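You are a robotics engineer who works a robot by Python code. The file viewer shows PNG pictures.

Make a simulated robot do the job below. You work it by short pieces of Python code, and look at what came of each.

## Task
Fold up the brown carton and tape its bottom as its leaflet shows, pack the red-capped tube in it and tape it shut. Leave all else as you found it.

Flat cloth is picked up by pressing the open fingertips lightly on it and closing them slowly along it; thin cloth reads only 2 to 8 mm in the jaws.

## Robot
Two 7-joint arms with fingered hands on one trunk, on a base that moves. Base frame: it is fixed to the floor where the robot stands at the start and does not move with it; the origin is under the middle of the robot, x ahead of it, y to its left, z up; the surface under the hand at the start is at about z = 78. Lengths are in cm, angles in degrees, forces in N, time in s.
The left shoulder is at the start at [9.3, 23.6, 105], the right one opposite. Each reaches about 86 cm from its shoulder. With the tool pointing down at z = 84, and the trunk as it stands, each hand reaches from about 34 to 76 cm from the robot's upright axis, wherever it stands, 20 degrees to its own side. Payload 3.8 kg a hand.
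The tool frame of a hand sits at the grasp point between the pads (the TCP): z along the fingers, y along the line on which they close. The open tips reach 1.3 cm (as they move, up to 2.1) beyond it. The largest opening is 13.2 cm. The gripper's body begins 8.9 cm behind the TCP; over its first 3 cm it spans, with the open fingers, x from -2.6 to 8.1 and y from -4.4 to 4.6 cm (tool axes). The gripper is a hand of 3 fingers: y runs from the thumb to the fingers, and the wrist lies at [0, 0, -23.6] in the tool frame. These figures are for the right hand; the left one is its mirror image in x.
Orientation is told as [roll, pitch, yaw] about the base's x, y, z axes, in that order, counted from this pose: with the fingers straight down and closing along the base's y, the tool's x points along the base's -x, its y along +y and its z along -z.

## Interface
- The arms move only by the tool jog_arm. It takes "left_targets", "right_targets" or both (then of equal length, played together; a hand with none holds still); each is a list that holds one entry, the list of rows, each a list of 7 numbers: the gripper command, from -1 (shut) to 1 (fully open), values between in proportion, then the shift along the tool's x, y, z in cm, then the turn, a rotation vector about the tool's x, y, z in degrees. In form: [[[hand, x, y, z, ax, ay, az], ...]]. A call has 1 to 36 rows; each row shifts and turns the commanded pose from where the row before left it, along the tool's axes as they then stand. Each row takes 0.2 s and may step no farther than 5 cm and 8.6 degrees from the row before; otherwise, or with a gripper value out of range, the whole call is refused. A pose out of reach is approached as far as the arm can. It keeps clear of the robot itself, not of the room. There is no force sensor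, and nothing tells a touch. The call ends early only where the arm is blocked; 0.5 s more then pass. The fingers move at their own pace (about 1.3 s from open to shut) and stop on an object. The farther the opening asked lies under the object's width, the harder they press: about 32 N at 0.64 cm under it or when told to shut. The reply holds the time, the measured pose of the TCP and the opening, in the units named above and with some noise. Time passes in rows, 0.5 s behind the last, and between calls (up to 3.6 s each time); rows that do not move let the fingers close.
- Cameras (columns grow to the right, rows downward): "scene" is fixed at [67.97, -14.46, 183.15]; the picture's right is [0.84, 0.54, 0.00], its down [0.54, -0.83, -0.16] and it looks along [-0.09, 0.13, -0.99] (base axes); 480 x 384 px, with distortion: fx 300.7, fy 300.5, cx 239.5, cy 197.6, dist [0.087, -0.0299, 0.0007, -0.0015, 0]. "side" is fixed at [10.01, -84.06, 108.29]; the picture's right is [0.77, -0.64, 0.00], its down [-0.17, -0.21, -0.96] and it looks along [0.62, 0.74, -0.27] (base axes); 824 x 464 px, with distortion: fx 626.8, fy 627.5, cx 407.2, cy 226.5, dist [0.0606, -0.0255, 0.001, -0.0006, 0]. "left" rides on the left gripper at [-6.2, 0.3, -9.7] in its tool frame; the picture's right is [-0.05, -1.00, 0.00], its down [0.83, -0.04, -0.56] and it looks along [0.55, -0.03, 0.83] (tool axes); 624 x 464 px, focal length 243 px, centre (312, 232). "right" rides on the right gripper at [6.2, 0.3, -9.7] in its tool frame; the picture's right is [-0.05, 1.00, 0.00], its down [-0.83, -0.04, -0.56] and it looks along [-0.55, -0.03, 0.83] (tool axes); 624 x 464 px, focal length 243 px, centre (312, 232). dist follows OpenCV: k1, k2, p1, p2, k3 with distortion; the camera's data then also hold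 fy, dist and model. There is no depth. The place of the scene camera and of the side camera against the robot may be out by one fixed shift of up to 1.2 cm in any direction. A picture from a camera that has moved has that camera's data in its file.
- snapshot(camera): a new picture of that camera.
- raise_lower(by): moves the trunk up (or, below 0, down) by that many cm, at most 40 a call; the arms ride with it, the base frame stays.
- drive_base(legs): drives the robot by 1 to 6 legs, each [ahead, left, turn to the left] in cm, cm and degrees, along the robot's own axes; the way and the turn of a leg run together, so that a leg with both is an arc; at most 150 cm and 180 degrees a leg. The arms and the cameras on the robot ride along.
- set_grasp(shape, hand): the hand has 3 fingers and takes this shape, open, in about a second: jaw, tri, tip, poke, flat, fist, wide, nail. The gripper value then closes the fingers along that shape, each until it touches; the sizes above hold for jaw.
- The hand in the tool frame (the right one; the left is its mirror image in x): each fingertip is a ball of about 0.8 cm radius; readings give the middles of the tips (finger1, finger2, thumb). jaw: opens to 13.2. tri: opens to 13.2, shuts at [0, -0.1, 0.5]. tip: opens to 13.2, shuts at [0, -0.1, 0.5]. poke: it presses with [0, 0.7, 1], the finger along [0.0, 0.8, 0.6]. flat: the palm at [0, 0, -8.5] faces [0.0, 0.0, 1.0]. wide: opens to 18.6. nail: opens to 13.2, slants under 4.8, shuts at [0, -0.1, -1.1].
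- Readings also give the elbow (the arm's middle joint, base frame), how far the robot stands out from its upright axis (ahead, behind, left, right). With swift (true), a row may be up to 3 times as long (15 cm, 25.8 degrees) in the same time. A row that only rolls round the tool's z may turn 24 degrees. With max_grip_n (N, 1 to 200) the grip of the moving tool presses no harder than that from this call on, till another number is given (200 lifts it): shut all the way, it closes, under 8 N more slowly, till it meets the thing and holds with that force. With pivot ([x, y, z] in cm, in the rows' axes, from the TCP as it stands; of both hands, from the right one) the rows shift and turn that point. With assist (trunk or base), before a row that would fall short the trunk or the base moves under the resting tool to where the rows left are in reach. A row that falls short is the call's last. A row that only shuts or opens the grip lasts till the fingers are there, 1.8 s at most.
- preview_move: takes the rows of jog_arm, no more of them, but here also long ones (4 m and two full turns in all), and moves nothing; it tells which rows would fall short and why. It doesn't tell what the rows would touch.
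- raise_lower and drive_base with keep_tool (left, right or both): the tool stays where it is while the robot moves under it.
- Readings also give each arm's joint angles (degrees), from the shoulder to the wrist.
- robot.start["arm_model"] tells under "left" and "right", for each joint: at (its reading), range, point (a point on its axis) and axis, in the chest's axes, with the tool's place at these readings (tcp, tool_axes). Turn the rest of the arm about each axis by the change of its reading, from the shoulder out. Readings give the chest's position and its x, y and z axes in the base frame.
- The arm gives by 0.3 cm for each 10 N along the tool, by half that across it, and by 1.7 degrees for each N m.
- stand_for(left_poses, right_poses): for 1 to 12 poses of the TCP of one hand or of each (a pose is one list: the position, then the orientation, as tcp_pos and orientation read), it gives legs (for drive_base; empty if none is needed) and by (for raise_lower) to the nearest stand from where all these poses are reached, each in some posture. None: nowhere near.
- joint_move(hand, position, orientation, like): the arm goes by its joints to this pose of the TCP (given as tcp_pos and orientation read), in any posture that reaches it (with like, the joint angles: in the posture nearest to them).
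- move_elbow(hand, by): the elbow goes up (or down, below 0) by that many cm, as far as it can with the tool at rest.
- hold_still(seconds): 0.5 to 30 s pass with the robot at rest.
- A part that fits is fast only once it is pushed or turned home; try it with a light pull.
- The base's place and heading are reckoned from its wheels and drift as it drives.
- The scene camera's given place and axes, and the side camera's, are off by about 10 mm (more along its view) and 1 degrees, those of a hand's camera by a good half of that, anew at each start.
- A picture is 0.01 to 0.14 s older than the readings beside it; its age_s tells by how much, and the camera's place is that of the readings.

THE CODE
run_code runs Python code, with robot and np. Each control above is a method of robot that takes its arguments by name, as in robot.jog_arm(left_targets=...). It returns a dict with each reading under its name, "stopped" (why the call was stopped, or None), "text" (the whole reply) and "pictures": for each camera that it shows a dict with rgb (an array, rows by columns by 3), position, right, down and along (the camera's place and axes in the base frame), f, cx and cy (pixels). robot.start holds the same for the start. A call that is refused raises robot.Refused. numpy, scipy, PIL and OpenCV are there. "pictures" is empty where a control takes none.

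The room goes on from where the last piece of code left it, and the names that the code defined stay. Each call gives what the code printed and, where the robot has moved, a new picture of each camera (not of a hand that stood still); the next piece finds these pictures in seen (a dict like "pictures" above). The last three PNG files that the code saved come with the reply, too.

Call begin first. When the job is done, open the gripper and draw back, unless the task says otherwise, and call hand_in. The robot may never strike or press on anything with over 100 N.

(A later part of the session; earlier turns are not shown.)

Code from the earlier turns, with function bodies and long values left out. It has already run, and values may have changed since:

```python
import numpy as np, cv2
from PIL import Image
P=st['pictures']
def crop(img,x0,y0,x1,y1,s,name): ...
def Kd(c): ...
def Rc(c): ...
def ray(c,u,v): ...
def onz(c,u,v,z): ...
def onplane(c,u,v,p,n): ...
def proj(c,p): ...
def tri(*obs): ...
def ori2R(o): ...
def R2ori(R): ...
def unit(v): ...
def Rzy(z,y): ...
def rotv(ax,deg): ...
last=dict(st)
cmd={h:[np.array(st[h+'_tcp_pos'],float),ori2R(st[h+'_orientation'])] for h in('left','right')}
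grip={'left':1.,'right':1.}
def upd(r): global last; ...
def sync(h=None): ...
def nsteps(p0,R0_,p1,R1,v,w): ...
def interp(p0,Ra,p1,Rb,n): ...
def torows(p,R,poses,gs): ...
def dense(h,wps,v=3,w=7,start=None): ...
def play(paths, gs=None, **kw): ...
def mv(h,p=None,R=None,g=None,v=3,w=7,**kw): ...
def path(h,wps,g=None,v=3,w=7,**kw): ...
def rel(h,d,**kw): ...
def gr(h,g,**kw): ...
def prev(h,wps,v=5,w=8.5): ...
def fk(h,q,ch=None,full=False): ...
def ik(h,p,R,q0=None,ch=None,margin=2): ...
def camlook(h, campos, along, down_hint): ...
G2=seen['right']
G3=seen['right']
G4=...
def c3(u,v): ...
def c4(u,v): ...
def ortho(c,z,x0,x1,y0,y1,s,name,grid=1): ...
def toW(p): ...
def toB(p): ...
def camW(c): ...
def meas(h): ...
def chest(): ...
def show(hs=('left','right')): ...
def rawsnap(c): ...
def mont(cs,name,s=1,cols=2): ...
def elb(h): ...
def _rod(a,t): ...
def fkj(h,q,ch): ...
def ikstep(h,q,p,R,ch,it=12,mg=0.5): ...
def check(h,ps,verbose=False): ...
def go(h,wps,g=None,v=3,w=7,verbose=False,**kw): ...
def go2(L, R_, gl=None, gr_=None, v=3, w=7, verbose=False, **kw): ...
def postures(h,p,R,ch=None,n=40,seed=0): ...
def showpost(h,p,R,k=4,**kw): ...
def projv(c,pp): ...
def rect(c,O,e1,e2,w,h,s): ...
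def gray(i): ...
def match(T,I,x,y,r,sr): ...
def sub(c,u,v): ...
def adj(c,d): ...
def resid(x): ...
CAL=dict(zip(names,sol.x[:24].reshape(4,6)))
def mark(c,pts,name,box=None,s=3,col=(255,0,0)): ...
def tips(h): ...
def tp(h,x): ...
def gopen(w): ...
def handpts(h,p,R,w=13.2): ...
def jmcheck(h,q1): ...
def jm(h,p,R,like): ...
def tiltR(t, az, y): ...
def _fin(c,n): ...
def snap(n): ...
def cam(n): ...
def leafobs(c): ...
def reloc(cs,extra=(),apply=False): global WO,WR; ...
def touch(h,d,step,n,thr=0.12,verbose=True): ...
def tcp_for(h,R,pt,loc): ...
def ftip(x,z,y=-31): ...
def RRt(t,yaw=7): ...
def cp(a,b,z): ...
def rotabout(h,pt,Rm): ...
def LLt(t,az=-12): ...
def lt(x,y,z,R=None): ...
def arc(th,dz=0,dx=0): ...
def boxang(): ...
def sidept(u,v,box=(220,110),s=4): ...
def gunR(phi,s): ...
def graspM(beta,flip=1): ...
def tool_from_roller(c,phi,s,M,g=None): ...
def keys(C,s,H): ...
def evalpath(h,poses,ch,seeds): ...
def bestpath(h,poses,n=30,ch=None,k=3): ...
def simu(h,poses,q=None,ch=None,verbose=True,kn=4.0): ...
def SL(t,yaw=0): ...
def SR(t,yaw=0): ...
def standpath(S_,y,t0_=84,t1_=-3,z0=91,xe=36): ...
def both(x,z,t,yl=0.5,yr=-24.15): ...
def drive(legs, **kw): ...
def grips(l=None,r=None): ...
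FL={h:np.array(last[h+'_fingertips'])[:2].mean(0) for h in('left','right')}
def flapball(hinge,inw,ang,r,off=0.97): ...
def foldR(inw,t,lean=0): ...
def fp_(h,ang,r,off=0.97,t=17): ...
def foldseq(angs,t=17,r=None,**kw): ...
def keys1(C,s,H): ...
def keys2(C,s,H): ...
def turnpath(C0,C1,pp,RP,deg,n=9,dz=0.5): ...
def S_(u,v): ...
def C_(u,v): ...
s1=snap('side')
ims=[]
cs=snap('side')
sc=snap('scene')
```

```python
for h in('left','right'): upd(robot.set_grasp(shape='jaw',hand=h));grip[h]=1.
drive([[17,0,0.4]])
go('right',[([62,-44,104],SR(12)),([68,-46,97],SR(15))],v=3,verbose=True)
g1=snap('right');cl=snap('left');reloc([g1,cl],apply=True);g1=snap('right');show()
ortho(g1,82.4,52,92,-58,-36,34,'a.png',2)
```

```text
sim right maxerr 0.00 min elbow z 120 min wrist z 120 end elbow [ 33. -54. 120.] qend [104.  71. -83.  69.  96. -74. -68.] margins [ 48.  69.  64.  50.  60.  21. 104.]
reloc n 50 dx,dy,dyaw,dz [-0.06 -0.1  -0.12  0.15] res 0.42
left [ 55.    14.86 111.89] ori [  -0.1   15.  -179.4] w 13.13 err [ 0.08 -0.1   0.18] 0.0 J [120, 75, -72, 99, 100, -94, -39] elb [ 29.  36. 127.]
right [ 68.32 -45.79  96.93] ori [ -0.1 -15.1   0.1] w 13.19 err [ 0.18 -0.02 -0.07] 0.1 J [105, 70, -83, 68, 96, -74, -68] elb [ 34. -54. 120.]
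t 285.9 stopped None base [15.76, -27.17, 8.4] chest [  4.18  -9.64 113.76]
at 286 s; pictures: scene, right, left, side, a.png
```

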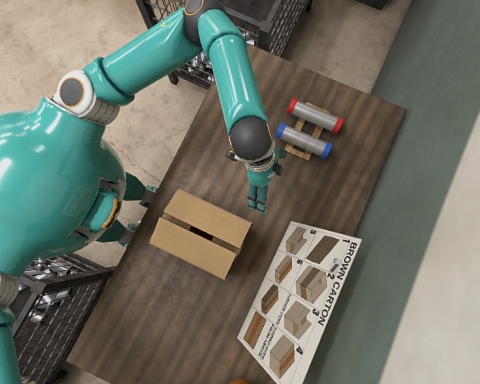

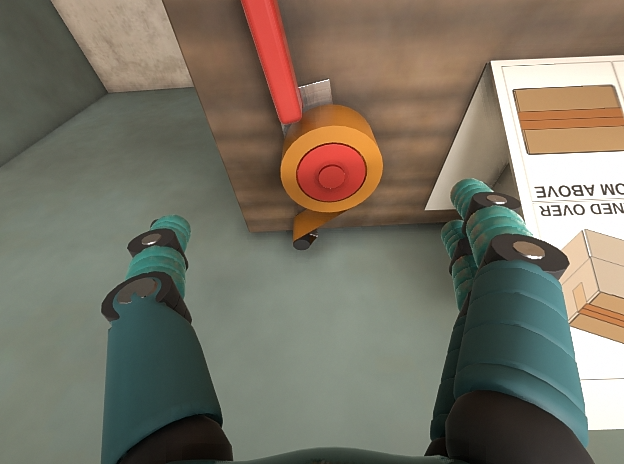

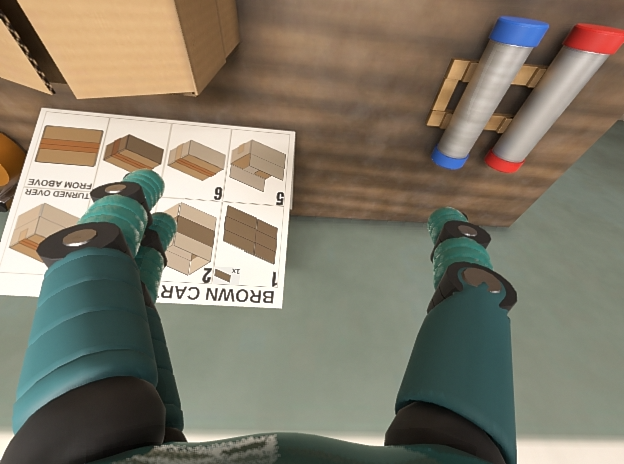

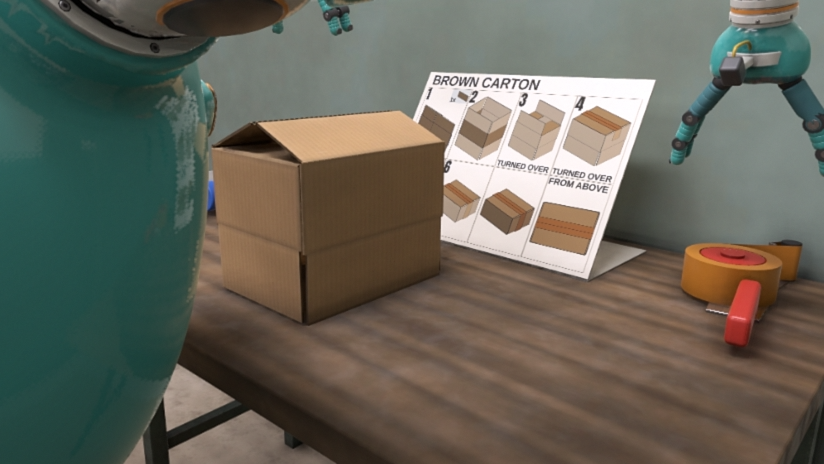

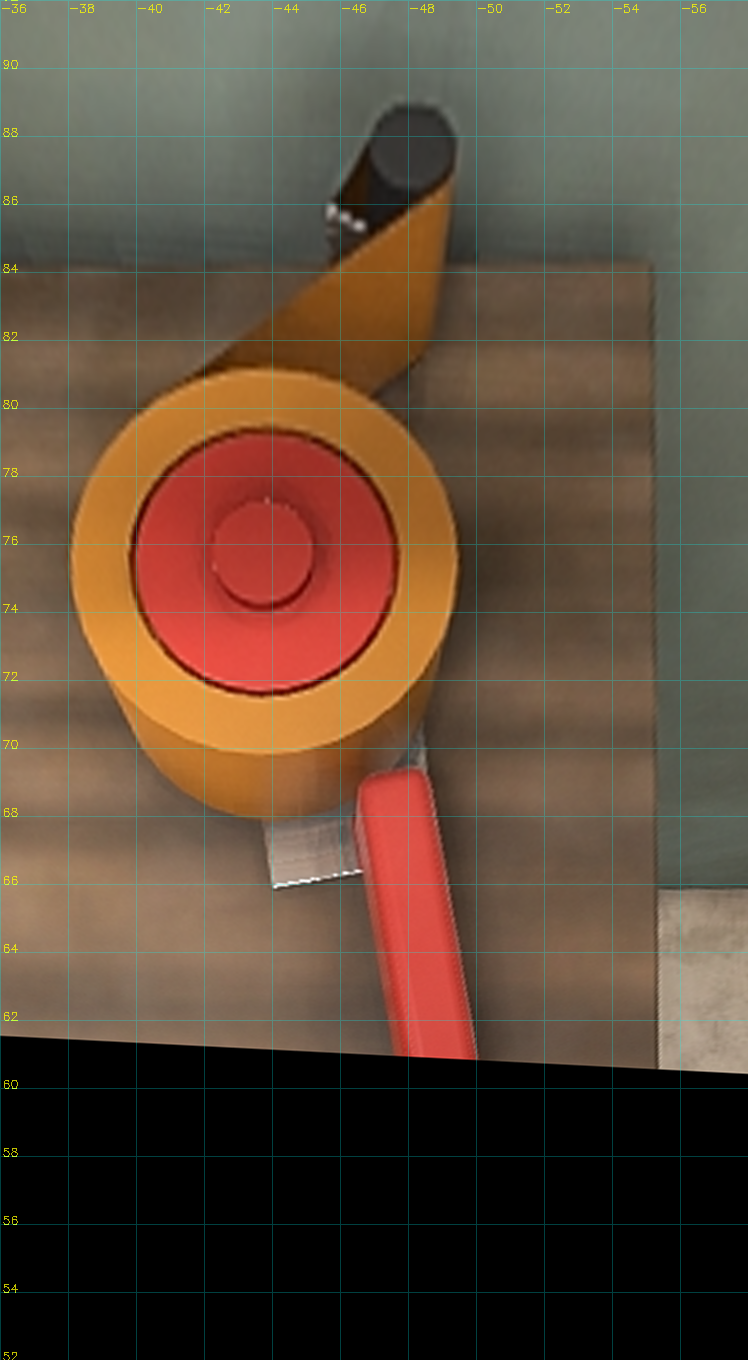

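```python
def oldcam(c):
    W0=rotv([0,0,1],7.9);d=dict(c);d['position']=(np.array(c['position'])-np.array([12.44,-18.15,0]))@W0
    for k in('right','down','along'): d[k]=np.array(c[k],float)@W0
    d['name']='right';return adj(d,CAL['right'])
g2,g3,g4=oldcam(G2),oldcam(G3),oldcam(G4);sd=cam('side');sd=dict(sd,rgb=P['side']['rgb'])
def c3(u,v): return (g3,200+u/4.5-0.5,120+v/4.5-0.5)
def c4(u,v): return (g4,220+u/4.5-0.5,100+v/4.5-0.5)
def sD(u,v): return (sd,660+u/6-.5,220+v/6-.5)
def o1(u,v): return (g1,*projv(g1,np.array([[92-v/34,-36-u/34,82.4]]))[0])
pr=tri(c3(728,131),c4(328,127),sD(790,137),o1(413,146));pk=tri(c3(351,410),c4(163,837),sD(436,199),o1(263,551));pb=tri(c3(623,131),c4(203,237),o1(331,209),sD(658,140))
print('roller',pr,'knob',pk,'blade',pb)
print('handle front',tri(c3(362,697),c4(432,1115),sD(543,368),o1(393,783)))
print('handle end',tri(c3(140,1258),sD(468,580)))
print('handle end bottom',onplane(*sD(460,757),[57.2,0,0],[1,0,0]))
print('plate corners',tri(c3(199,692),sD(277,543),o1(274,886)),tri(c3(391,768),c4(507,1077),sD(597,603)))
```

```text
roller (array([ 85.96, -48.21,  83.55]), [0.14, 0.1, 0.12, 0.29]) knob (array([ 74.52, -44.04,  83.85]), [0.14, 0.05, 0.13, 0.25]) blade (array([ 84.45, -45.92,  83.35]), [0.12, 0.15, 0.28, 0.16])
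handle front (array([ 68.93, -47.71,  82.44]), [0.11, 0.05, 0.06, 0.16])
handle end (array([ 56.54, -49.86,  82.52]), [0.1, 0.1])
handle end bottom [ 57.2  -49.92  79.04]
plate corners (array([ 66.98, -43.95,  78.26]), [0.18, 0.09, 0.23]) (array([ 67.7 , -49.49,  78.38]), [0.02, 0.09, 0.08])
at 286 s; pictures: none, as the robot has not moved
```

```python
GO=np.array([69.1,-47.68,80.87]);GR0=rotv([0,0,1],9.8)
GP=dict(roller=np.array([16.52,-3.39,0]),roll=np.array([5.96,2.66,0]),blade=np.array([15.42,-0.88,0]))
def circ(c,r,w,n=24): return np.array([[c[0]+r*np.cos(a),c[1]+r*np.sin(a),w] for a in np.linspace(0,2*np.pi,n+1)])
def gunlines():
    L=[circ(GP['roller'],1.2,2.68),circ(GP['roller'],1.2,-2.4),circ(GP['roll'],5.3,2.45),circ(GP['roll'],5.3,-2.4),circ(GP['roll'],1.4,2.95),
       np.array([[15.42,-0.88,2.5],[15.42,-0.88,-2.4]])]
    for w in(1.63,-1.65): L.append(np.array([[0,-.95,w],[0,.95,w],[-12.9,.95,w],[-12.9,-.95,w],[0,-.95,w]]))
    return L
def draw(c,lines,box=None,s=2,name=None,col=(0,255,0),a=None):
    box=box or (0,0,c['rgb'].shape[1],c['rgb'].shape[0])
    if a is None: a=mark(c,[],None,box,s)
    for l in lines:
        l=np.array(l,float);dd=(l-c['position'])@c['along']
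        if dd.min()<1: continue
        uv=(projv(c,l)+.5-box[:2])*s
        if np.abs(uv).max()<2e4: cv2.polylines(a,[np.round(uv*8).astype(np.int32)],False,col,1,cv2.LINE_AA,3)
    if name: Image.fromarray(a).save(name)
    return a
def gunW(o,R): return [o+l@R.T for l in gunlines()]
BETA=15;Mg=graspM(BETA);gg=np.array([-2.35,0,0])-Mg@np.array([0,0,0.45])
pg=GO+GR0@gg;Rg=GR0@Mg;print(pg,R2ori(Rg))
go('right',[(pg-8*Rg[:,2],Rg)],g=gopen(5),v=2,verbose=True);c1=snap('right')
go('right',[(pg,Rg)],v=1,verbose=True);c2=snap('right');show(['right'])
mont([draw(c1,gunW(GO,GR0),s=1.3),draw(c2,gunW(GO,GR0),s=1.3)],'a.png');draw(snap('side'),gunW(GO,GR0),(660,150,824,370),5,'b.png');
```

```text
[ 66.67 -48.1   81.3 ] [  0.  -15.    9.8]
sim right maxerr 0.00 min elbow z 118 min wrist z 112 end elbow [ 30. -57. 118.] qend [ 95.  77. -84.  77.  97. -63. -77.] margins [67. 70. 63. 67. 67. 43. 95.]
sim right maxerr 0.02 min elbow z 113 min wrist z 104 end elbow [ 33. -55. 113.] qend [ 88.  68. -83.  67.  95. -57. -80.] margins [77. 71. 64. 65. 68. 52. 92.]
right [ 66.82 -47.96  81.3 ] ori [ -0.2 -15.    9.7] w 4.95 err [ 0.15  0.14 -0.  ] 0.2 J [88, 68, -83, 66, 95, -57, -80] elb [ 33. -55. 113.]
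t 289.6 stopped None base [15.76, -27.17, 8.4] chest [  4.05  -9.65 113.85]
at 290 s; pictures: scene, right, side, a.png, b.png
```

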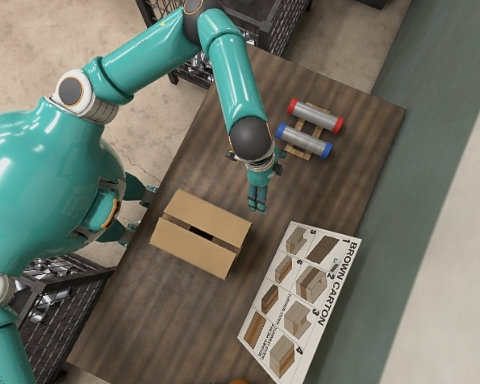

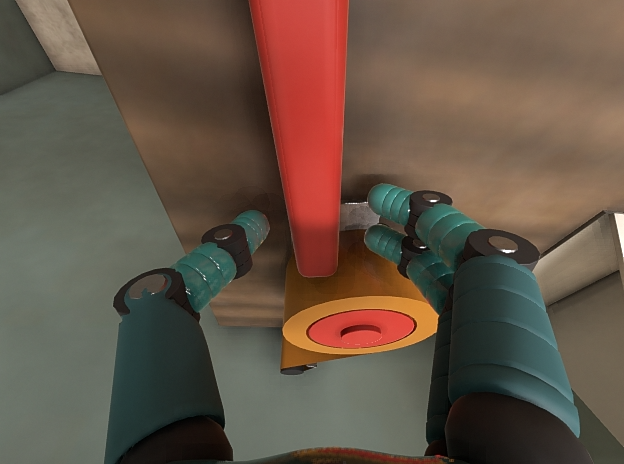

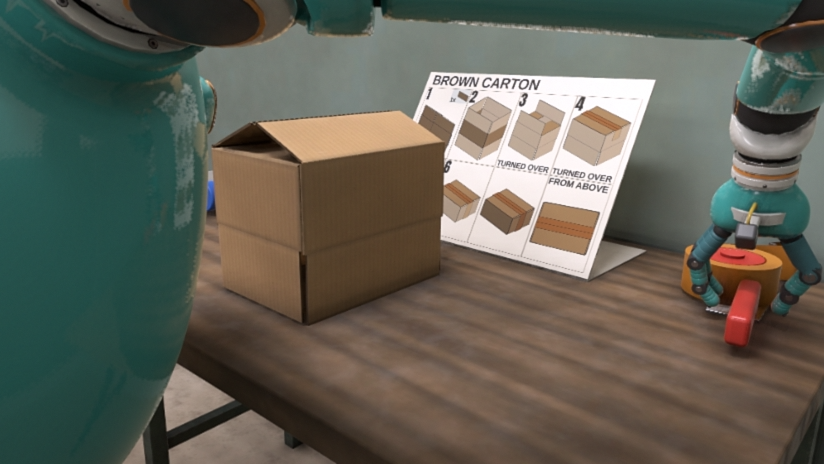

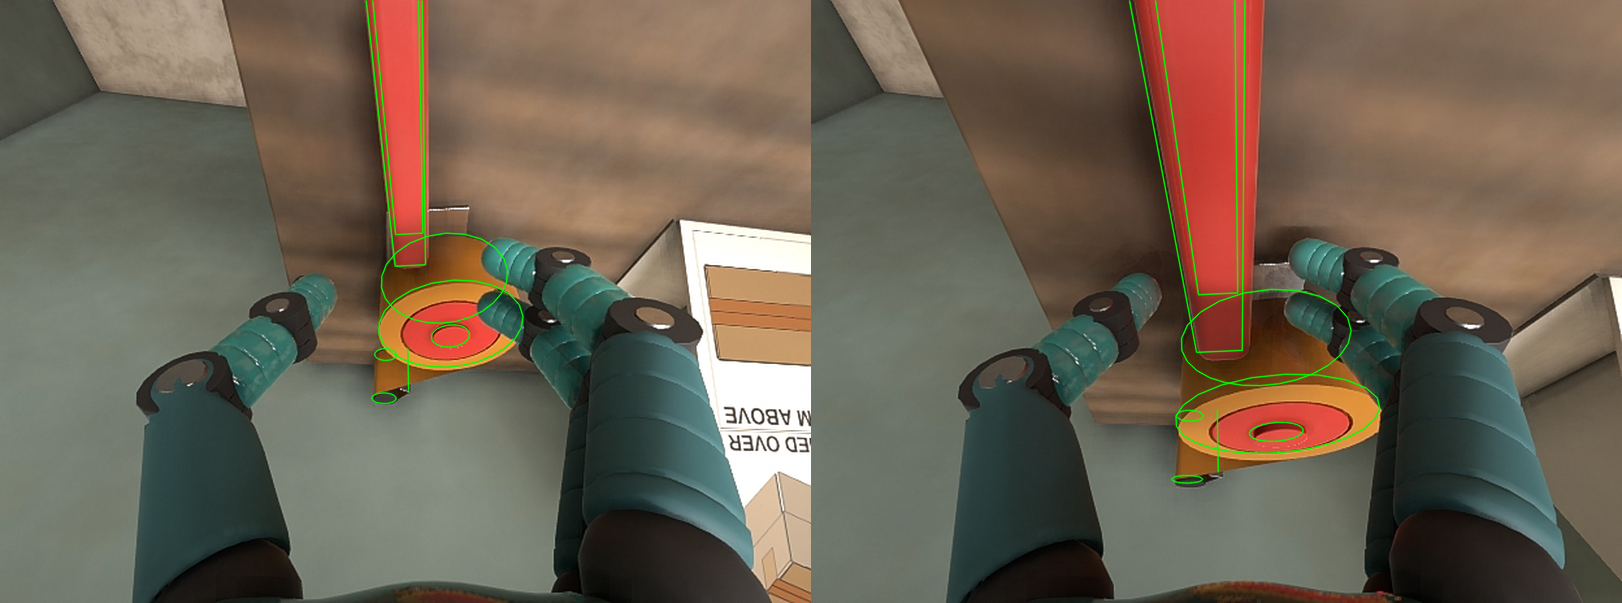

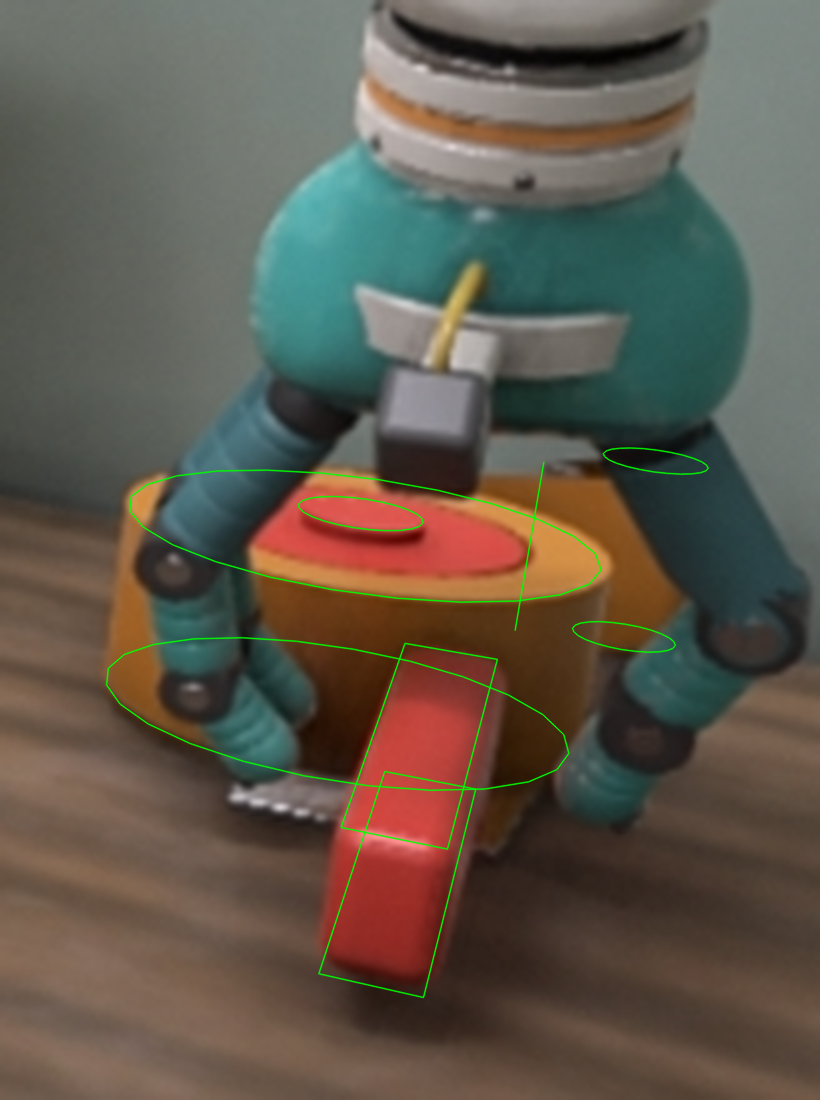

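```python
gr('right',-1);c1=snap('right');print(last['right_width'],last['right_fingertips'])
pm,Rm=meas('right');GinT=(Rm.T@(GO-pm),Rm.T@GR0)
def gunnow(G=None):
    p,R=meas('right');G=G or GinT;return p+R@G[0],R@G[1]
a1=draw(c1,gunW(*gunnow()),(200,150,470,400),3)
rel('right',[0,0,2],v=0.4);c2=snap('right');print(last['right_width'],last['right_fingertips']);show(['right'])
mont([a1,draw(c2,gunW(*gunnow()),(200,150,470,400),3)],'a.png');draw(snap('side'),gunW(*gunnow()),(660,150,824,370),5,'b.png');
```

```text
1.73 [[1.14, 1.79, 0.49], [-1.23, 1.84, 0.51], [0.03, -1.54, 0.41]]
1.74 [[1.14, 1.79, 0.49], [-1.19, 1.82, 0.57], [0.04, -1.42, 0.26]]
right [ 66.9  -47.95  83.24] ori [ -0.  -14.6   9.7] w 1.74 err [ 0.23  0.15 -0.06] 0.4 J [89, 69, -82, 68, 95, -59, -80] elb [ 32. -55. 114.]
t 293.0 stopped None base [15.76, -27.17, 8.4] chest [  4.08  -9.65 113.85]
at 293 s; pictures: scene, right, side, a.png, b.png
```

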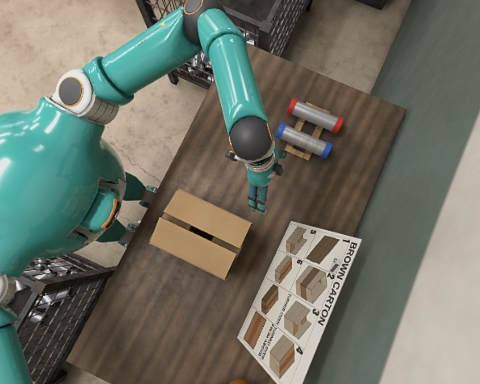

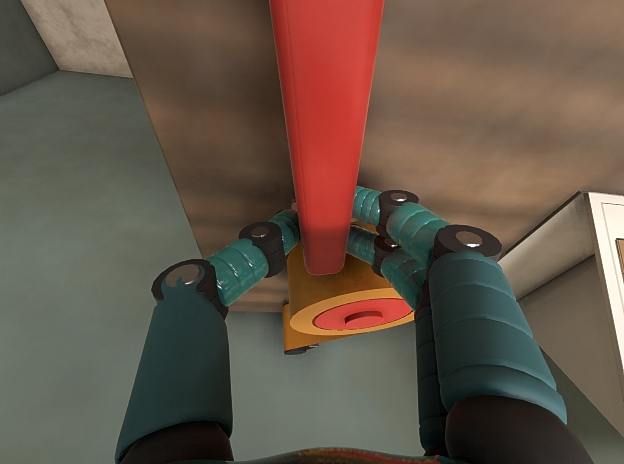

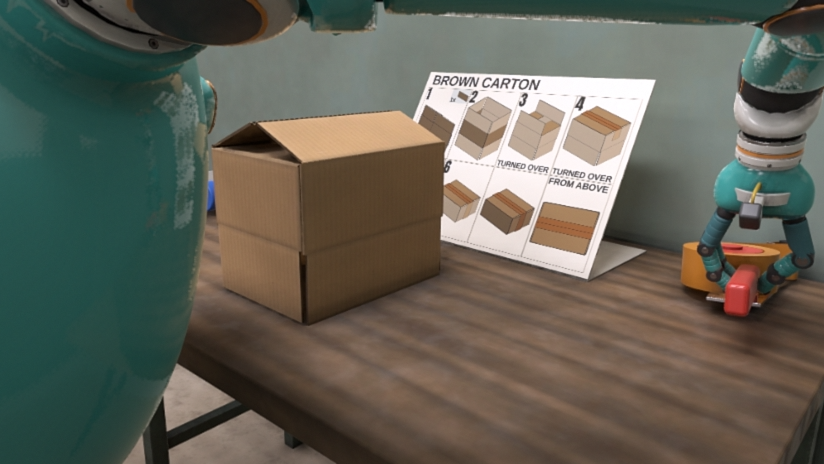

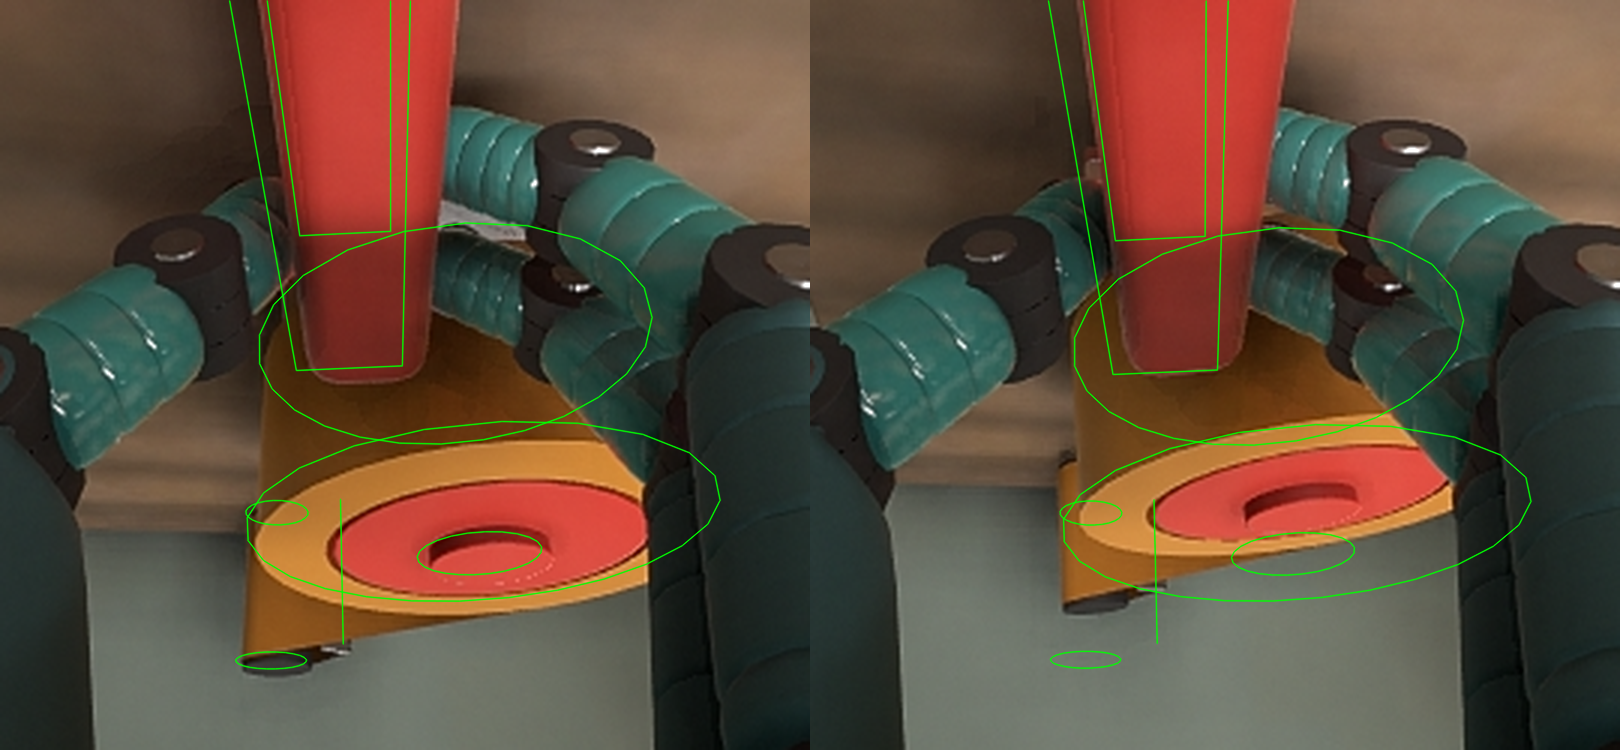

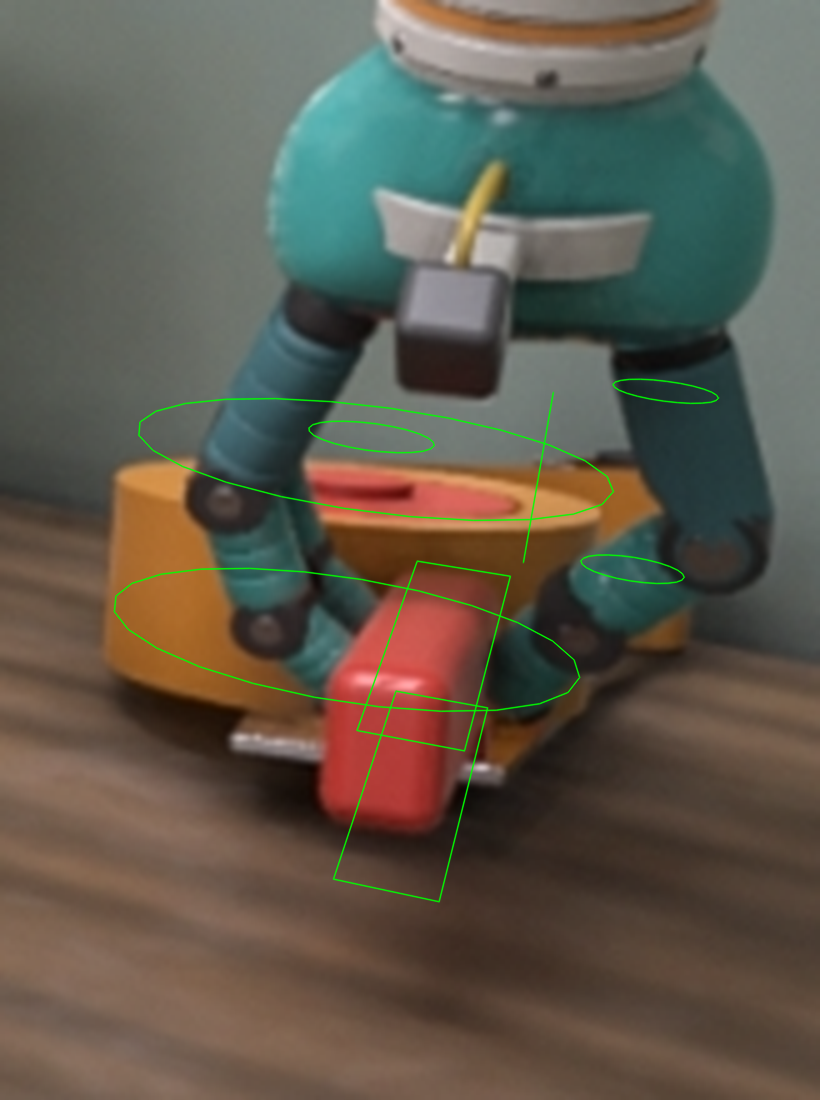

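```python
rel('right',[0,0,2],v=0.4);c2=snap('right');print(last['right_width'],last['right_fingertips']);show(['right'])
draw(c2,gunW(*gunnow()),(200,150,470,400),3,'a.png');draw(snap('side'),gunW(*gunnow()),(660,150,824,370),5,'b.png');
```

```text
1.74 [[1.14, 1.79, 0.49], [-1.19, 1.82, 0.57], [0.04, -1.42, 0.26]]
right [ 66.94 -48.1   85.2 ] ori [  0.1 -14.6   9.7] w 1.74 err [ 0.27 -0.   -0.1 ] 0.4 J [92, 70, -83, 68, 97, -61, -80] elb [ 32. -56. 115.]
t 294.4 stopped None base [15.76, -27.17, 8.4] chest [  4.09  -9.67 113.83]
at 294 s; pictures: scene, right, side, a.png, b.png
```

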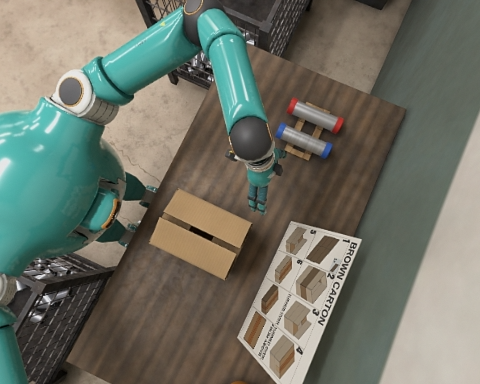

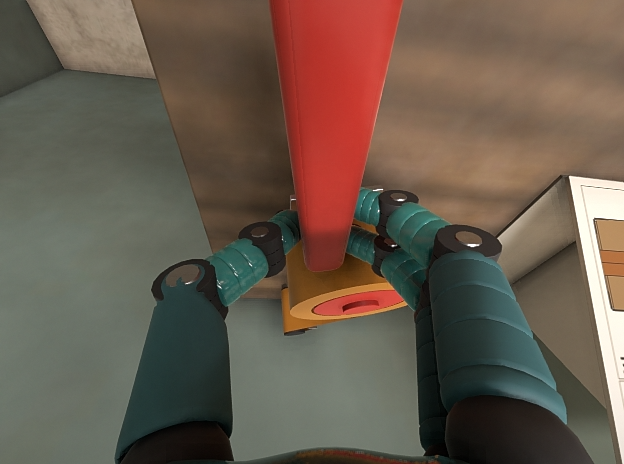

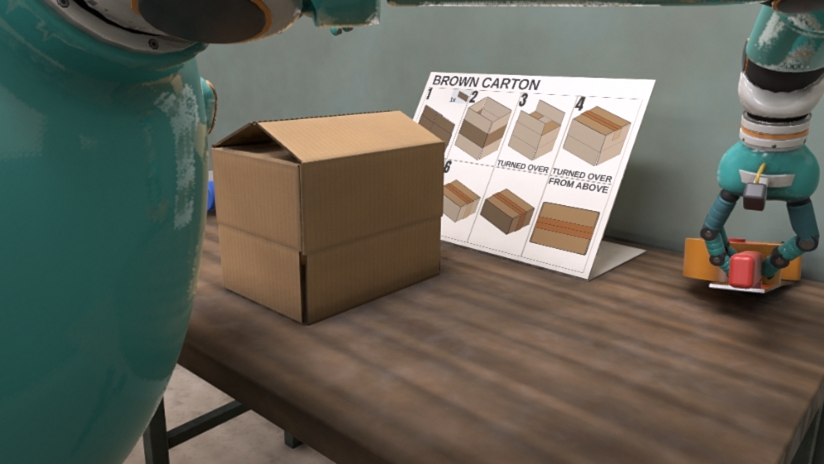

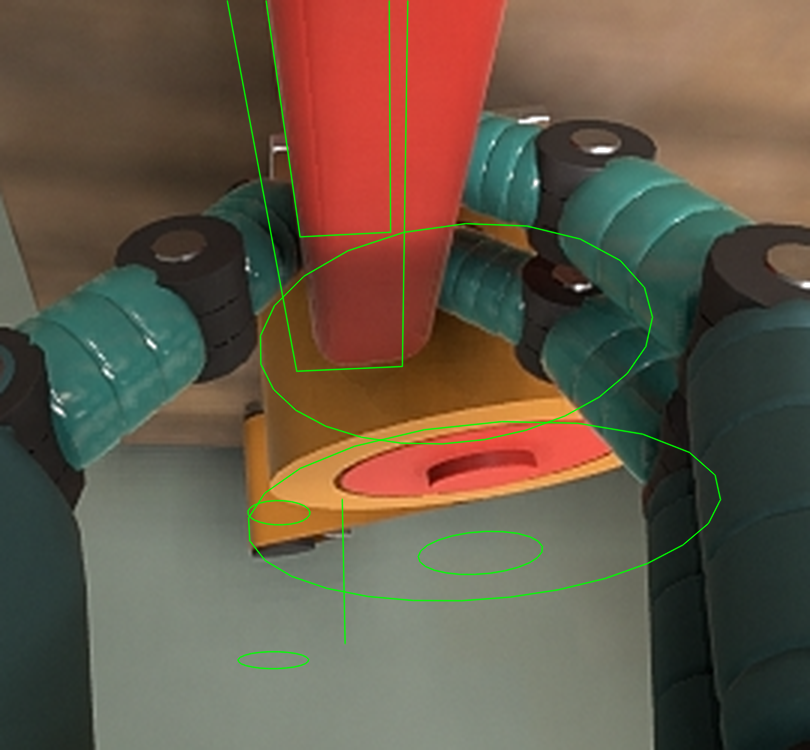

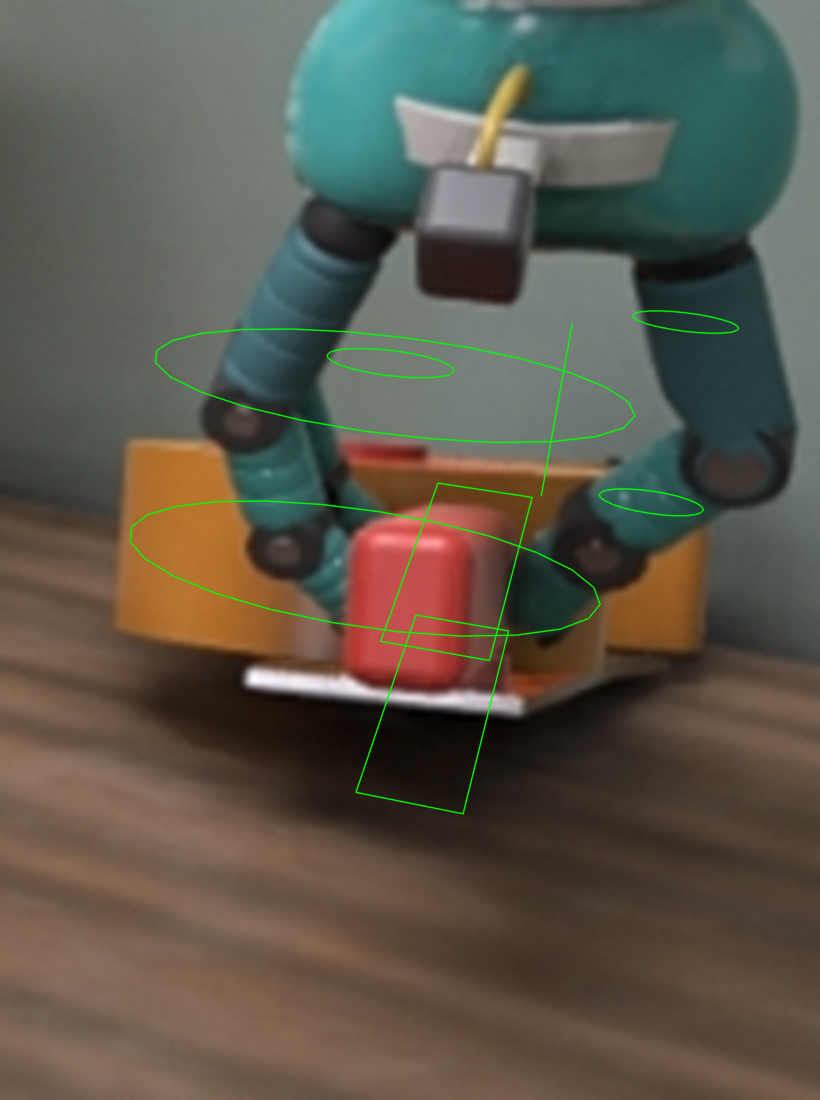

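```python
rel('right',[0,0,-4.05],v=0.4);c1=snap('side');gr('right',gopen(5))
go('right',[(cmd['right'][0]-6*Rg[:,2],None),([66,-46,95],None)],v=1.5)
g1=snap('right');cs=snap('side')
mont([draw(g1,gunW(GO,GR0),(200,0,470,300),3),draw(cs,gunW(GO,GR0),(660,190,824,370),5)],'a.png')
for beta in (10,20,25,30):
    M=graspM(beta);pg=GO+GR0@(GP['roll']-M@np.array([0,0,0.45]));print(beta,pg);showpost('right',pg,GR0@M,k=1,n=12)
for uv in ((207,170),(196,290),(182,345),(165,390)): print(onplane(cs,*uv,[0,-16,0],[0,1,0]))
```

```text
10 [ 74.44 -44.06  81.31]
  none
20 [ 74.37 -44.07  81.29]
  margin 43 [ 81.  50. -55.  45.  76. -65. -88.] elbow [ 37. -48. 107.] wrist [ 66. -45. 104.]
25 [ 74.33 -44.08  81.28]
  margin 52 [ 79.  55. -57.  54.  76. -58. -83.] elbow [ 35. -51. 107.] wrist [ 64. -46. 103.]
30 [ 74.3  -44.08  81.26]
  margin 59 [ 77.  59. -60.  61.  76. -51. -79.] elbow [ 34. -53. 107.] wrist [ 63. -46. 102.]
[ 17.69 -16.    98.46]
[ 15.72 -16.    88.01]
[ 13.98 -16.    83.36]
[ 12.09 -16.    79.79]
at 301 s; pictures: scene, right, side, a.png
```

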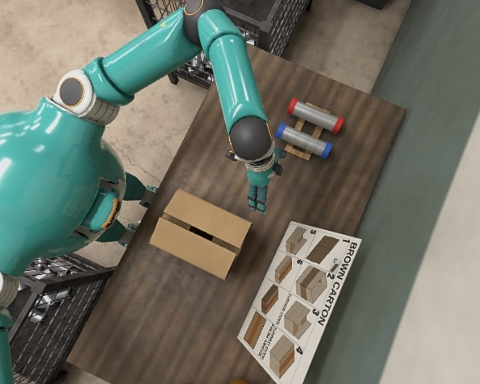

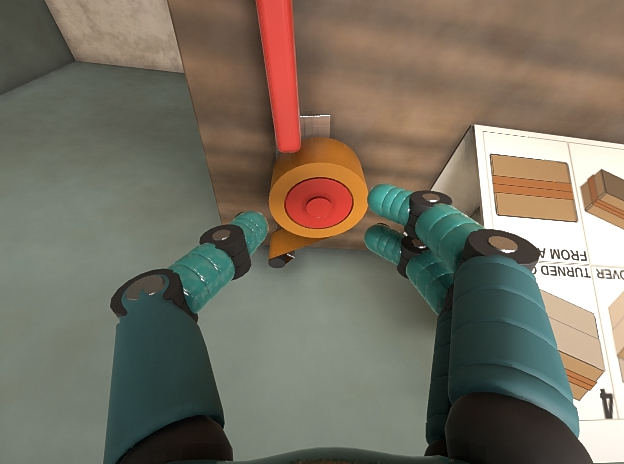

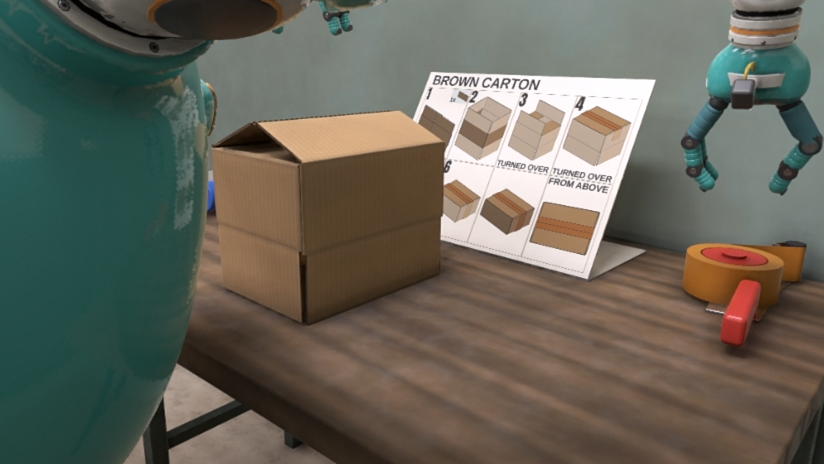

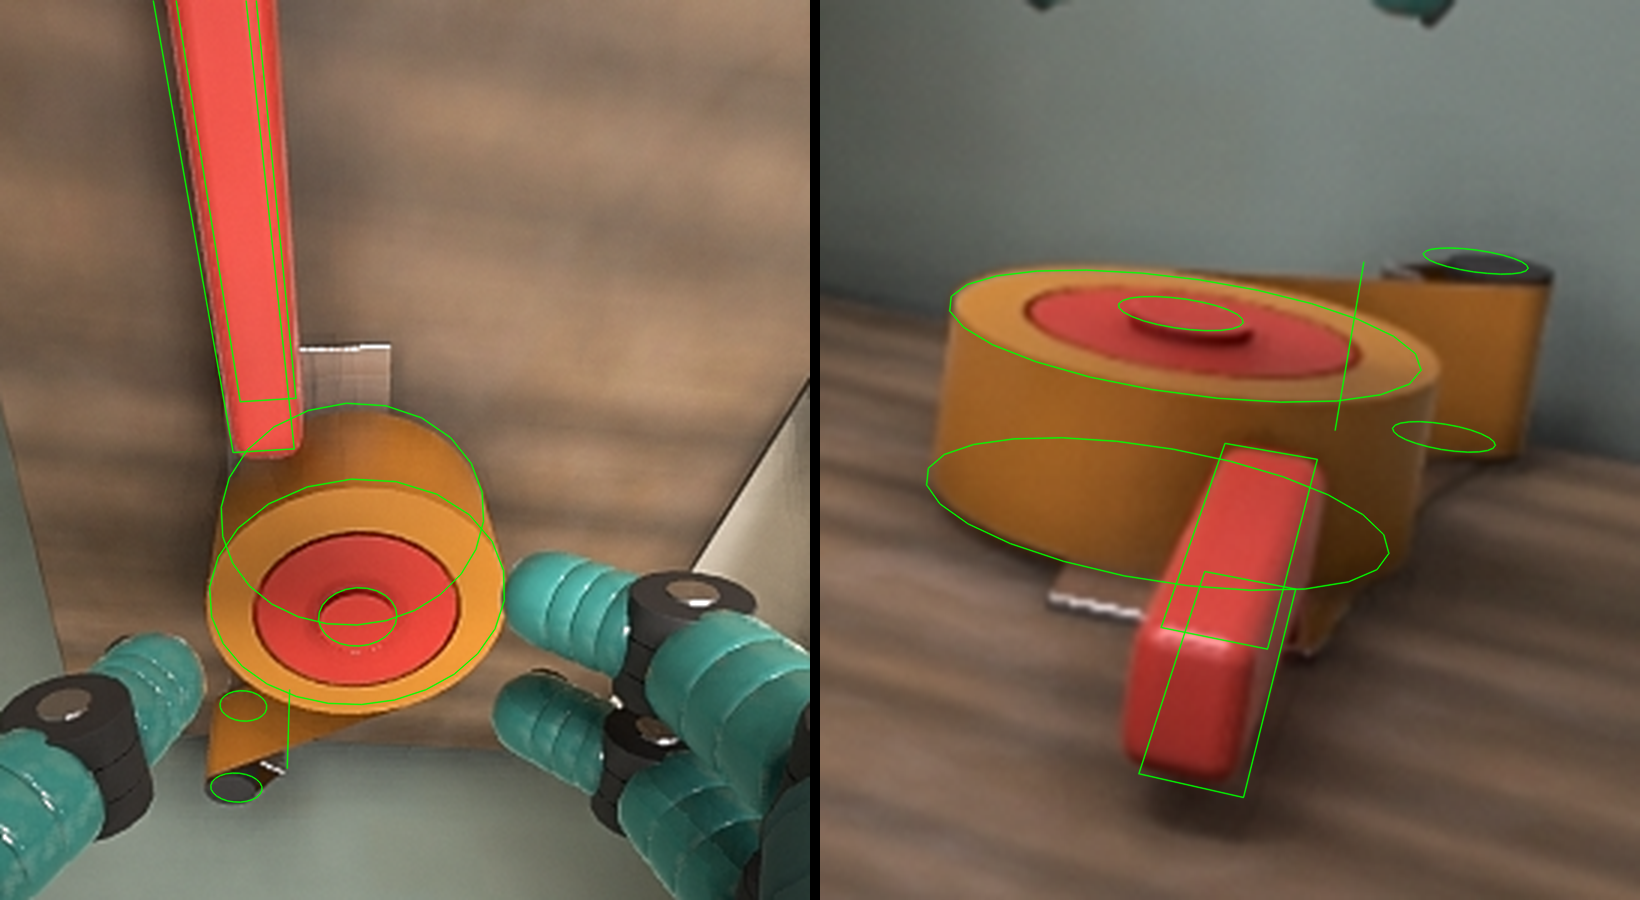

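```python
GR0=rotv([0,0,1],8.5);GO=np.array([74.62,-44.15,80.87])-GR0@GP['roll']
BETA=16;Mg=graspM(BETA);pg=GO+GR0@(GP['roll']-Mg@np.array([0,0,0.45]));Rg=GR0@Mg
gr('right',1)
go('right',[(pg+[0,0,7],Rg)],v=2,verbose=True);c0=snap('right')
go('right',[(pg,Rg)],v=1,verbose=True);c1=snap('right');show(['right'])
mont([draw(c0,gunW(GO,GR0),s=1.3),draw(c1,gunW(GO,GR0),s=1.3)],'a.png');draw(snap('side'),gunW(GO,GR0),(640,150,824,370),5,'b.png');
```

```text
sim right maxerr 0.01 min elbow z 114 min wrist z 111 end elbow [ 38. -47. 114.] qend [ 97.  53. -80.  41.  98. -67. -89.] margins [70. 75. 66. 39. 66. 44. 83.]
sim right maxerr 0.02 min elbow z 110 min wrist z 104 end elbow [ 39. -45. 110.] qend [ 91.  47. -80.  33.  98. -62. -93.] margins [74. 70. 67. 31. 66. 48. 79.]
right [ 74.62 -44.    81.19] ori [  0.1 -15.9   8.5] w 13.14 err [ 0.12  0.17 -0.11] 0.2 J [91, 46, -78, 32, 97, -62, -93] elb [ 39. -45. 110.]
t 305.1 stopped None base [15.76, -27.17, 8.4] chest [  4.12  -9.76 113.82]
at 305 s; pictures: scene, right, side, a.png, b.png
```

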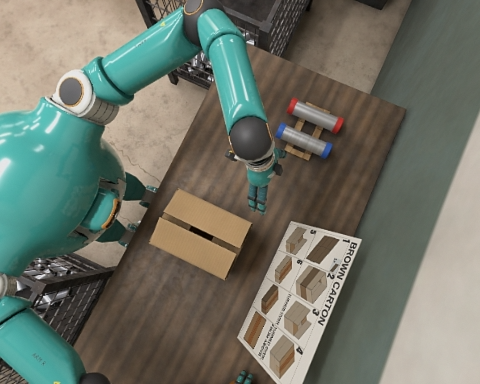

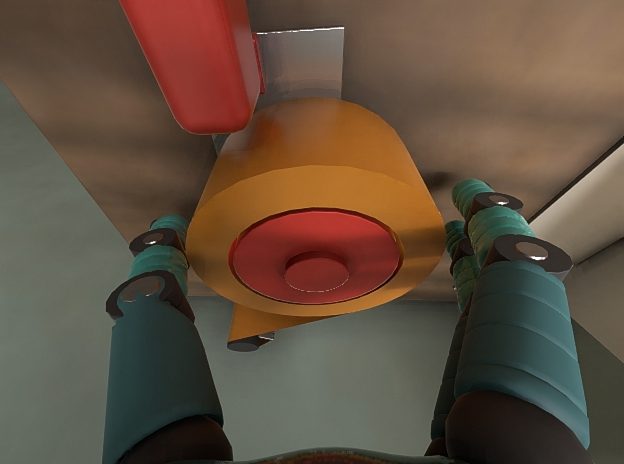

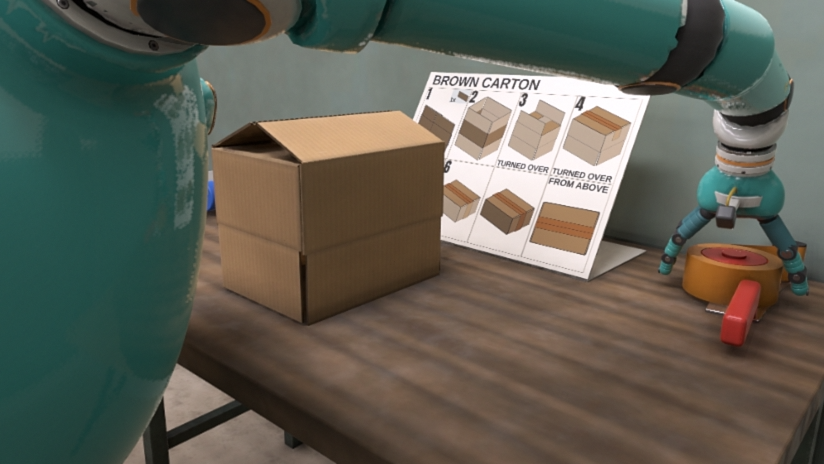

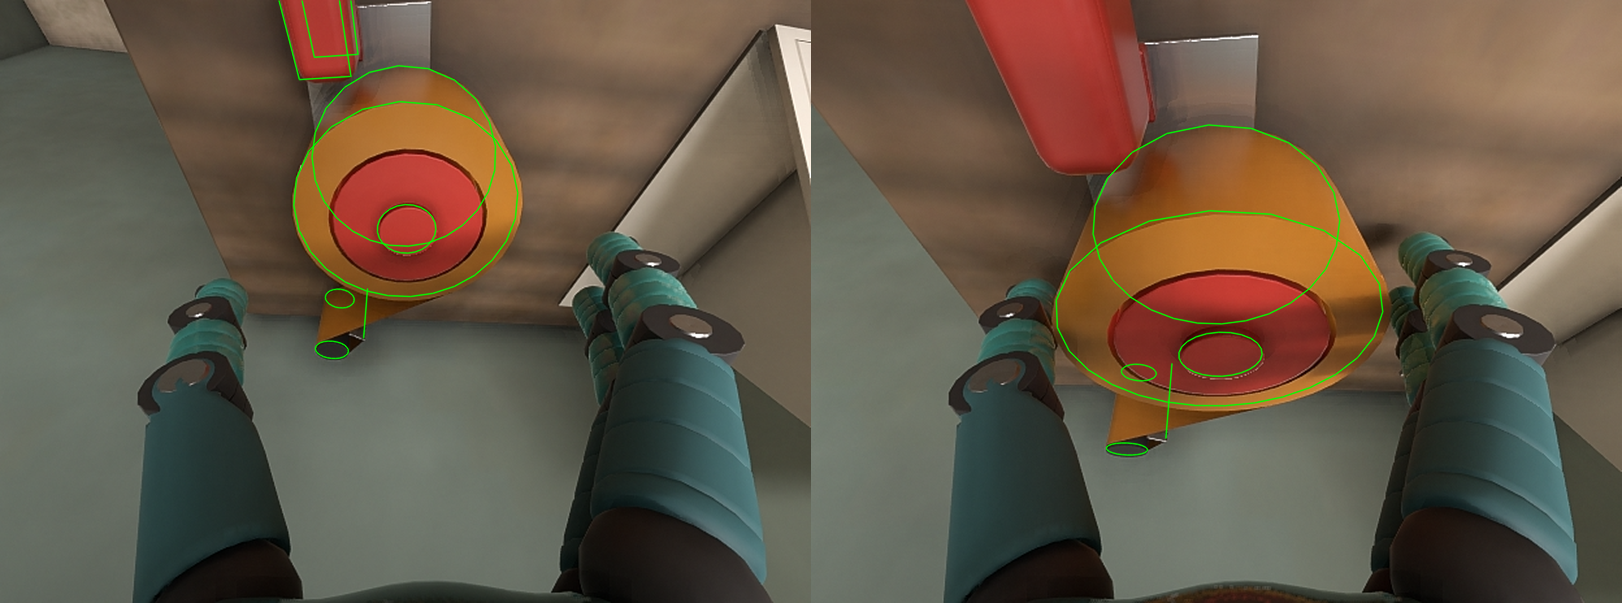

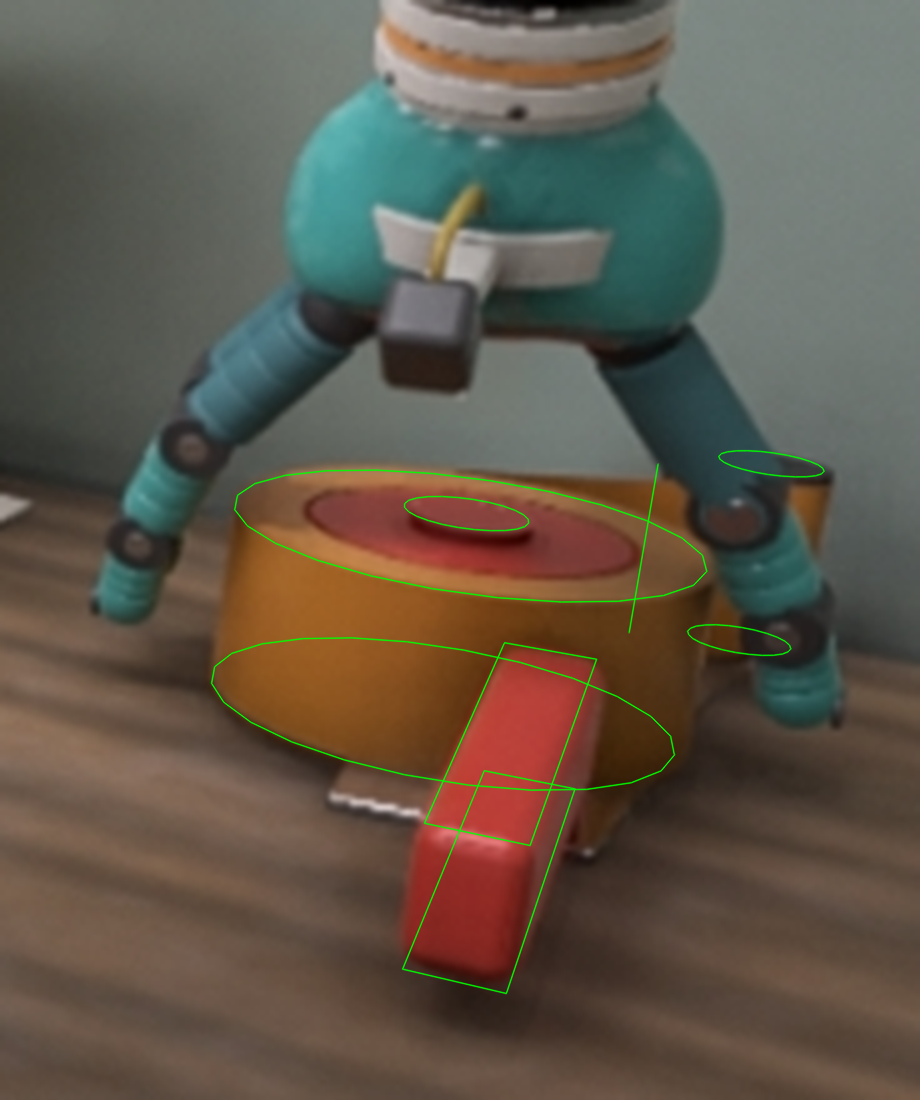

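```python
rel('right',[0,-0.1,-0.2]);gr('right',-1);c1=snap('right');print(last['right_width'],last['right_fingertips'])
pm,Rm=meas('right');GinT=(Rm.T@(GO-pm),Rm.T@GR0)
box=(100,0,520,380);ims=[draw(c1,gunW(*gunnow()),box,1.6)]
p,R=cmd['right'];go('right',[(p,rotv([0,0,1],8)@R)],w=2);ims.append(draw(snap('right'),gunW(*gunnow()),box,1.6))
go('right',[(p,R)],w=2);ims.append(draw(snap('right'),gunW(*gunnow()),box,1.6))
rel('right',[0,0,3],v=0.5);ims.append(draw(snap('right'),gunW(*gunnow()),box,1.6));print(last['right_width'],last['right_fingertips'])
mont(ims,'a.png');draw(snap('side'),gunW(*gunnow()),(640,150,824,370),5,'b.png');
```

```text
10.09 [[1.17, 5.7, 0.52], [-1.23, 5.77, 0.43], [0.01, -5.87, 0.55]]
9.76 [[1.17, 5.7, 0.52], [-1.23, 5.77, 0.43], [-0.04, -5.77, 0.41]]
at 313 s; pictures: scene, right, side, a.png, b.png
```

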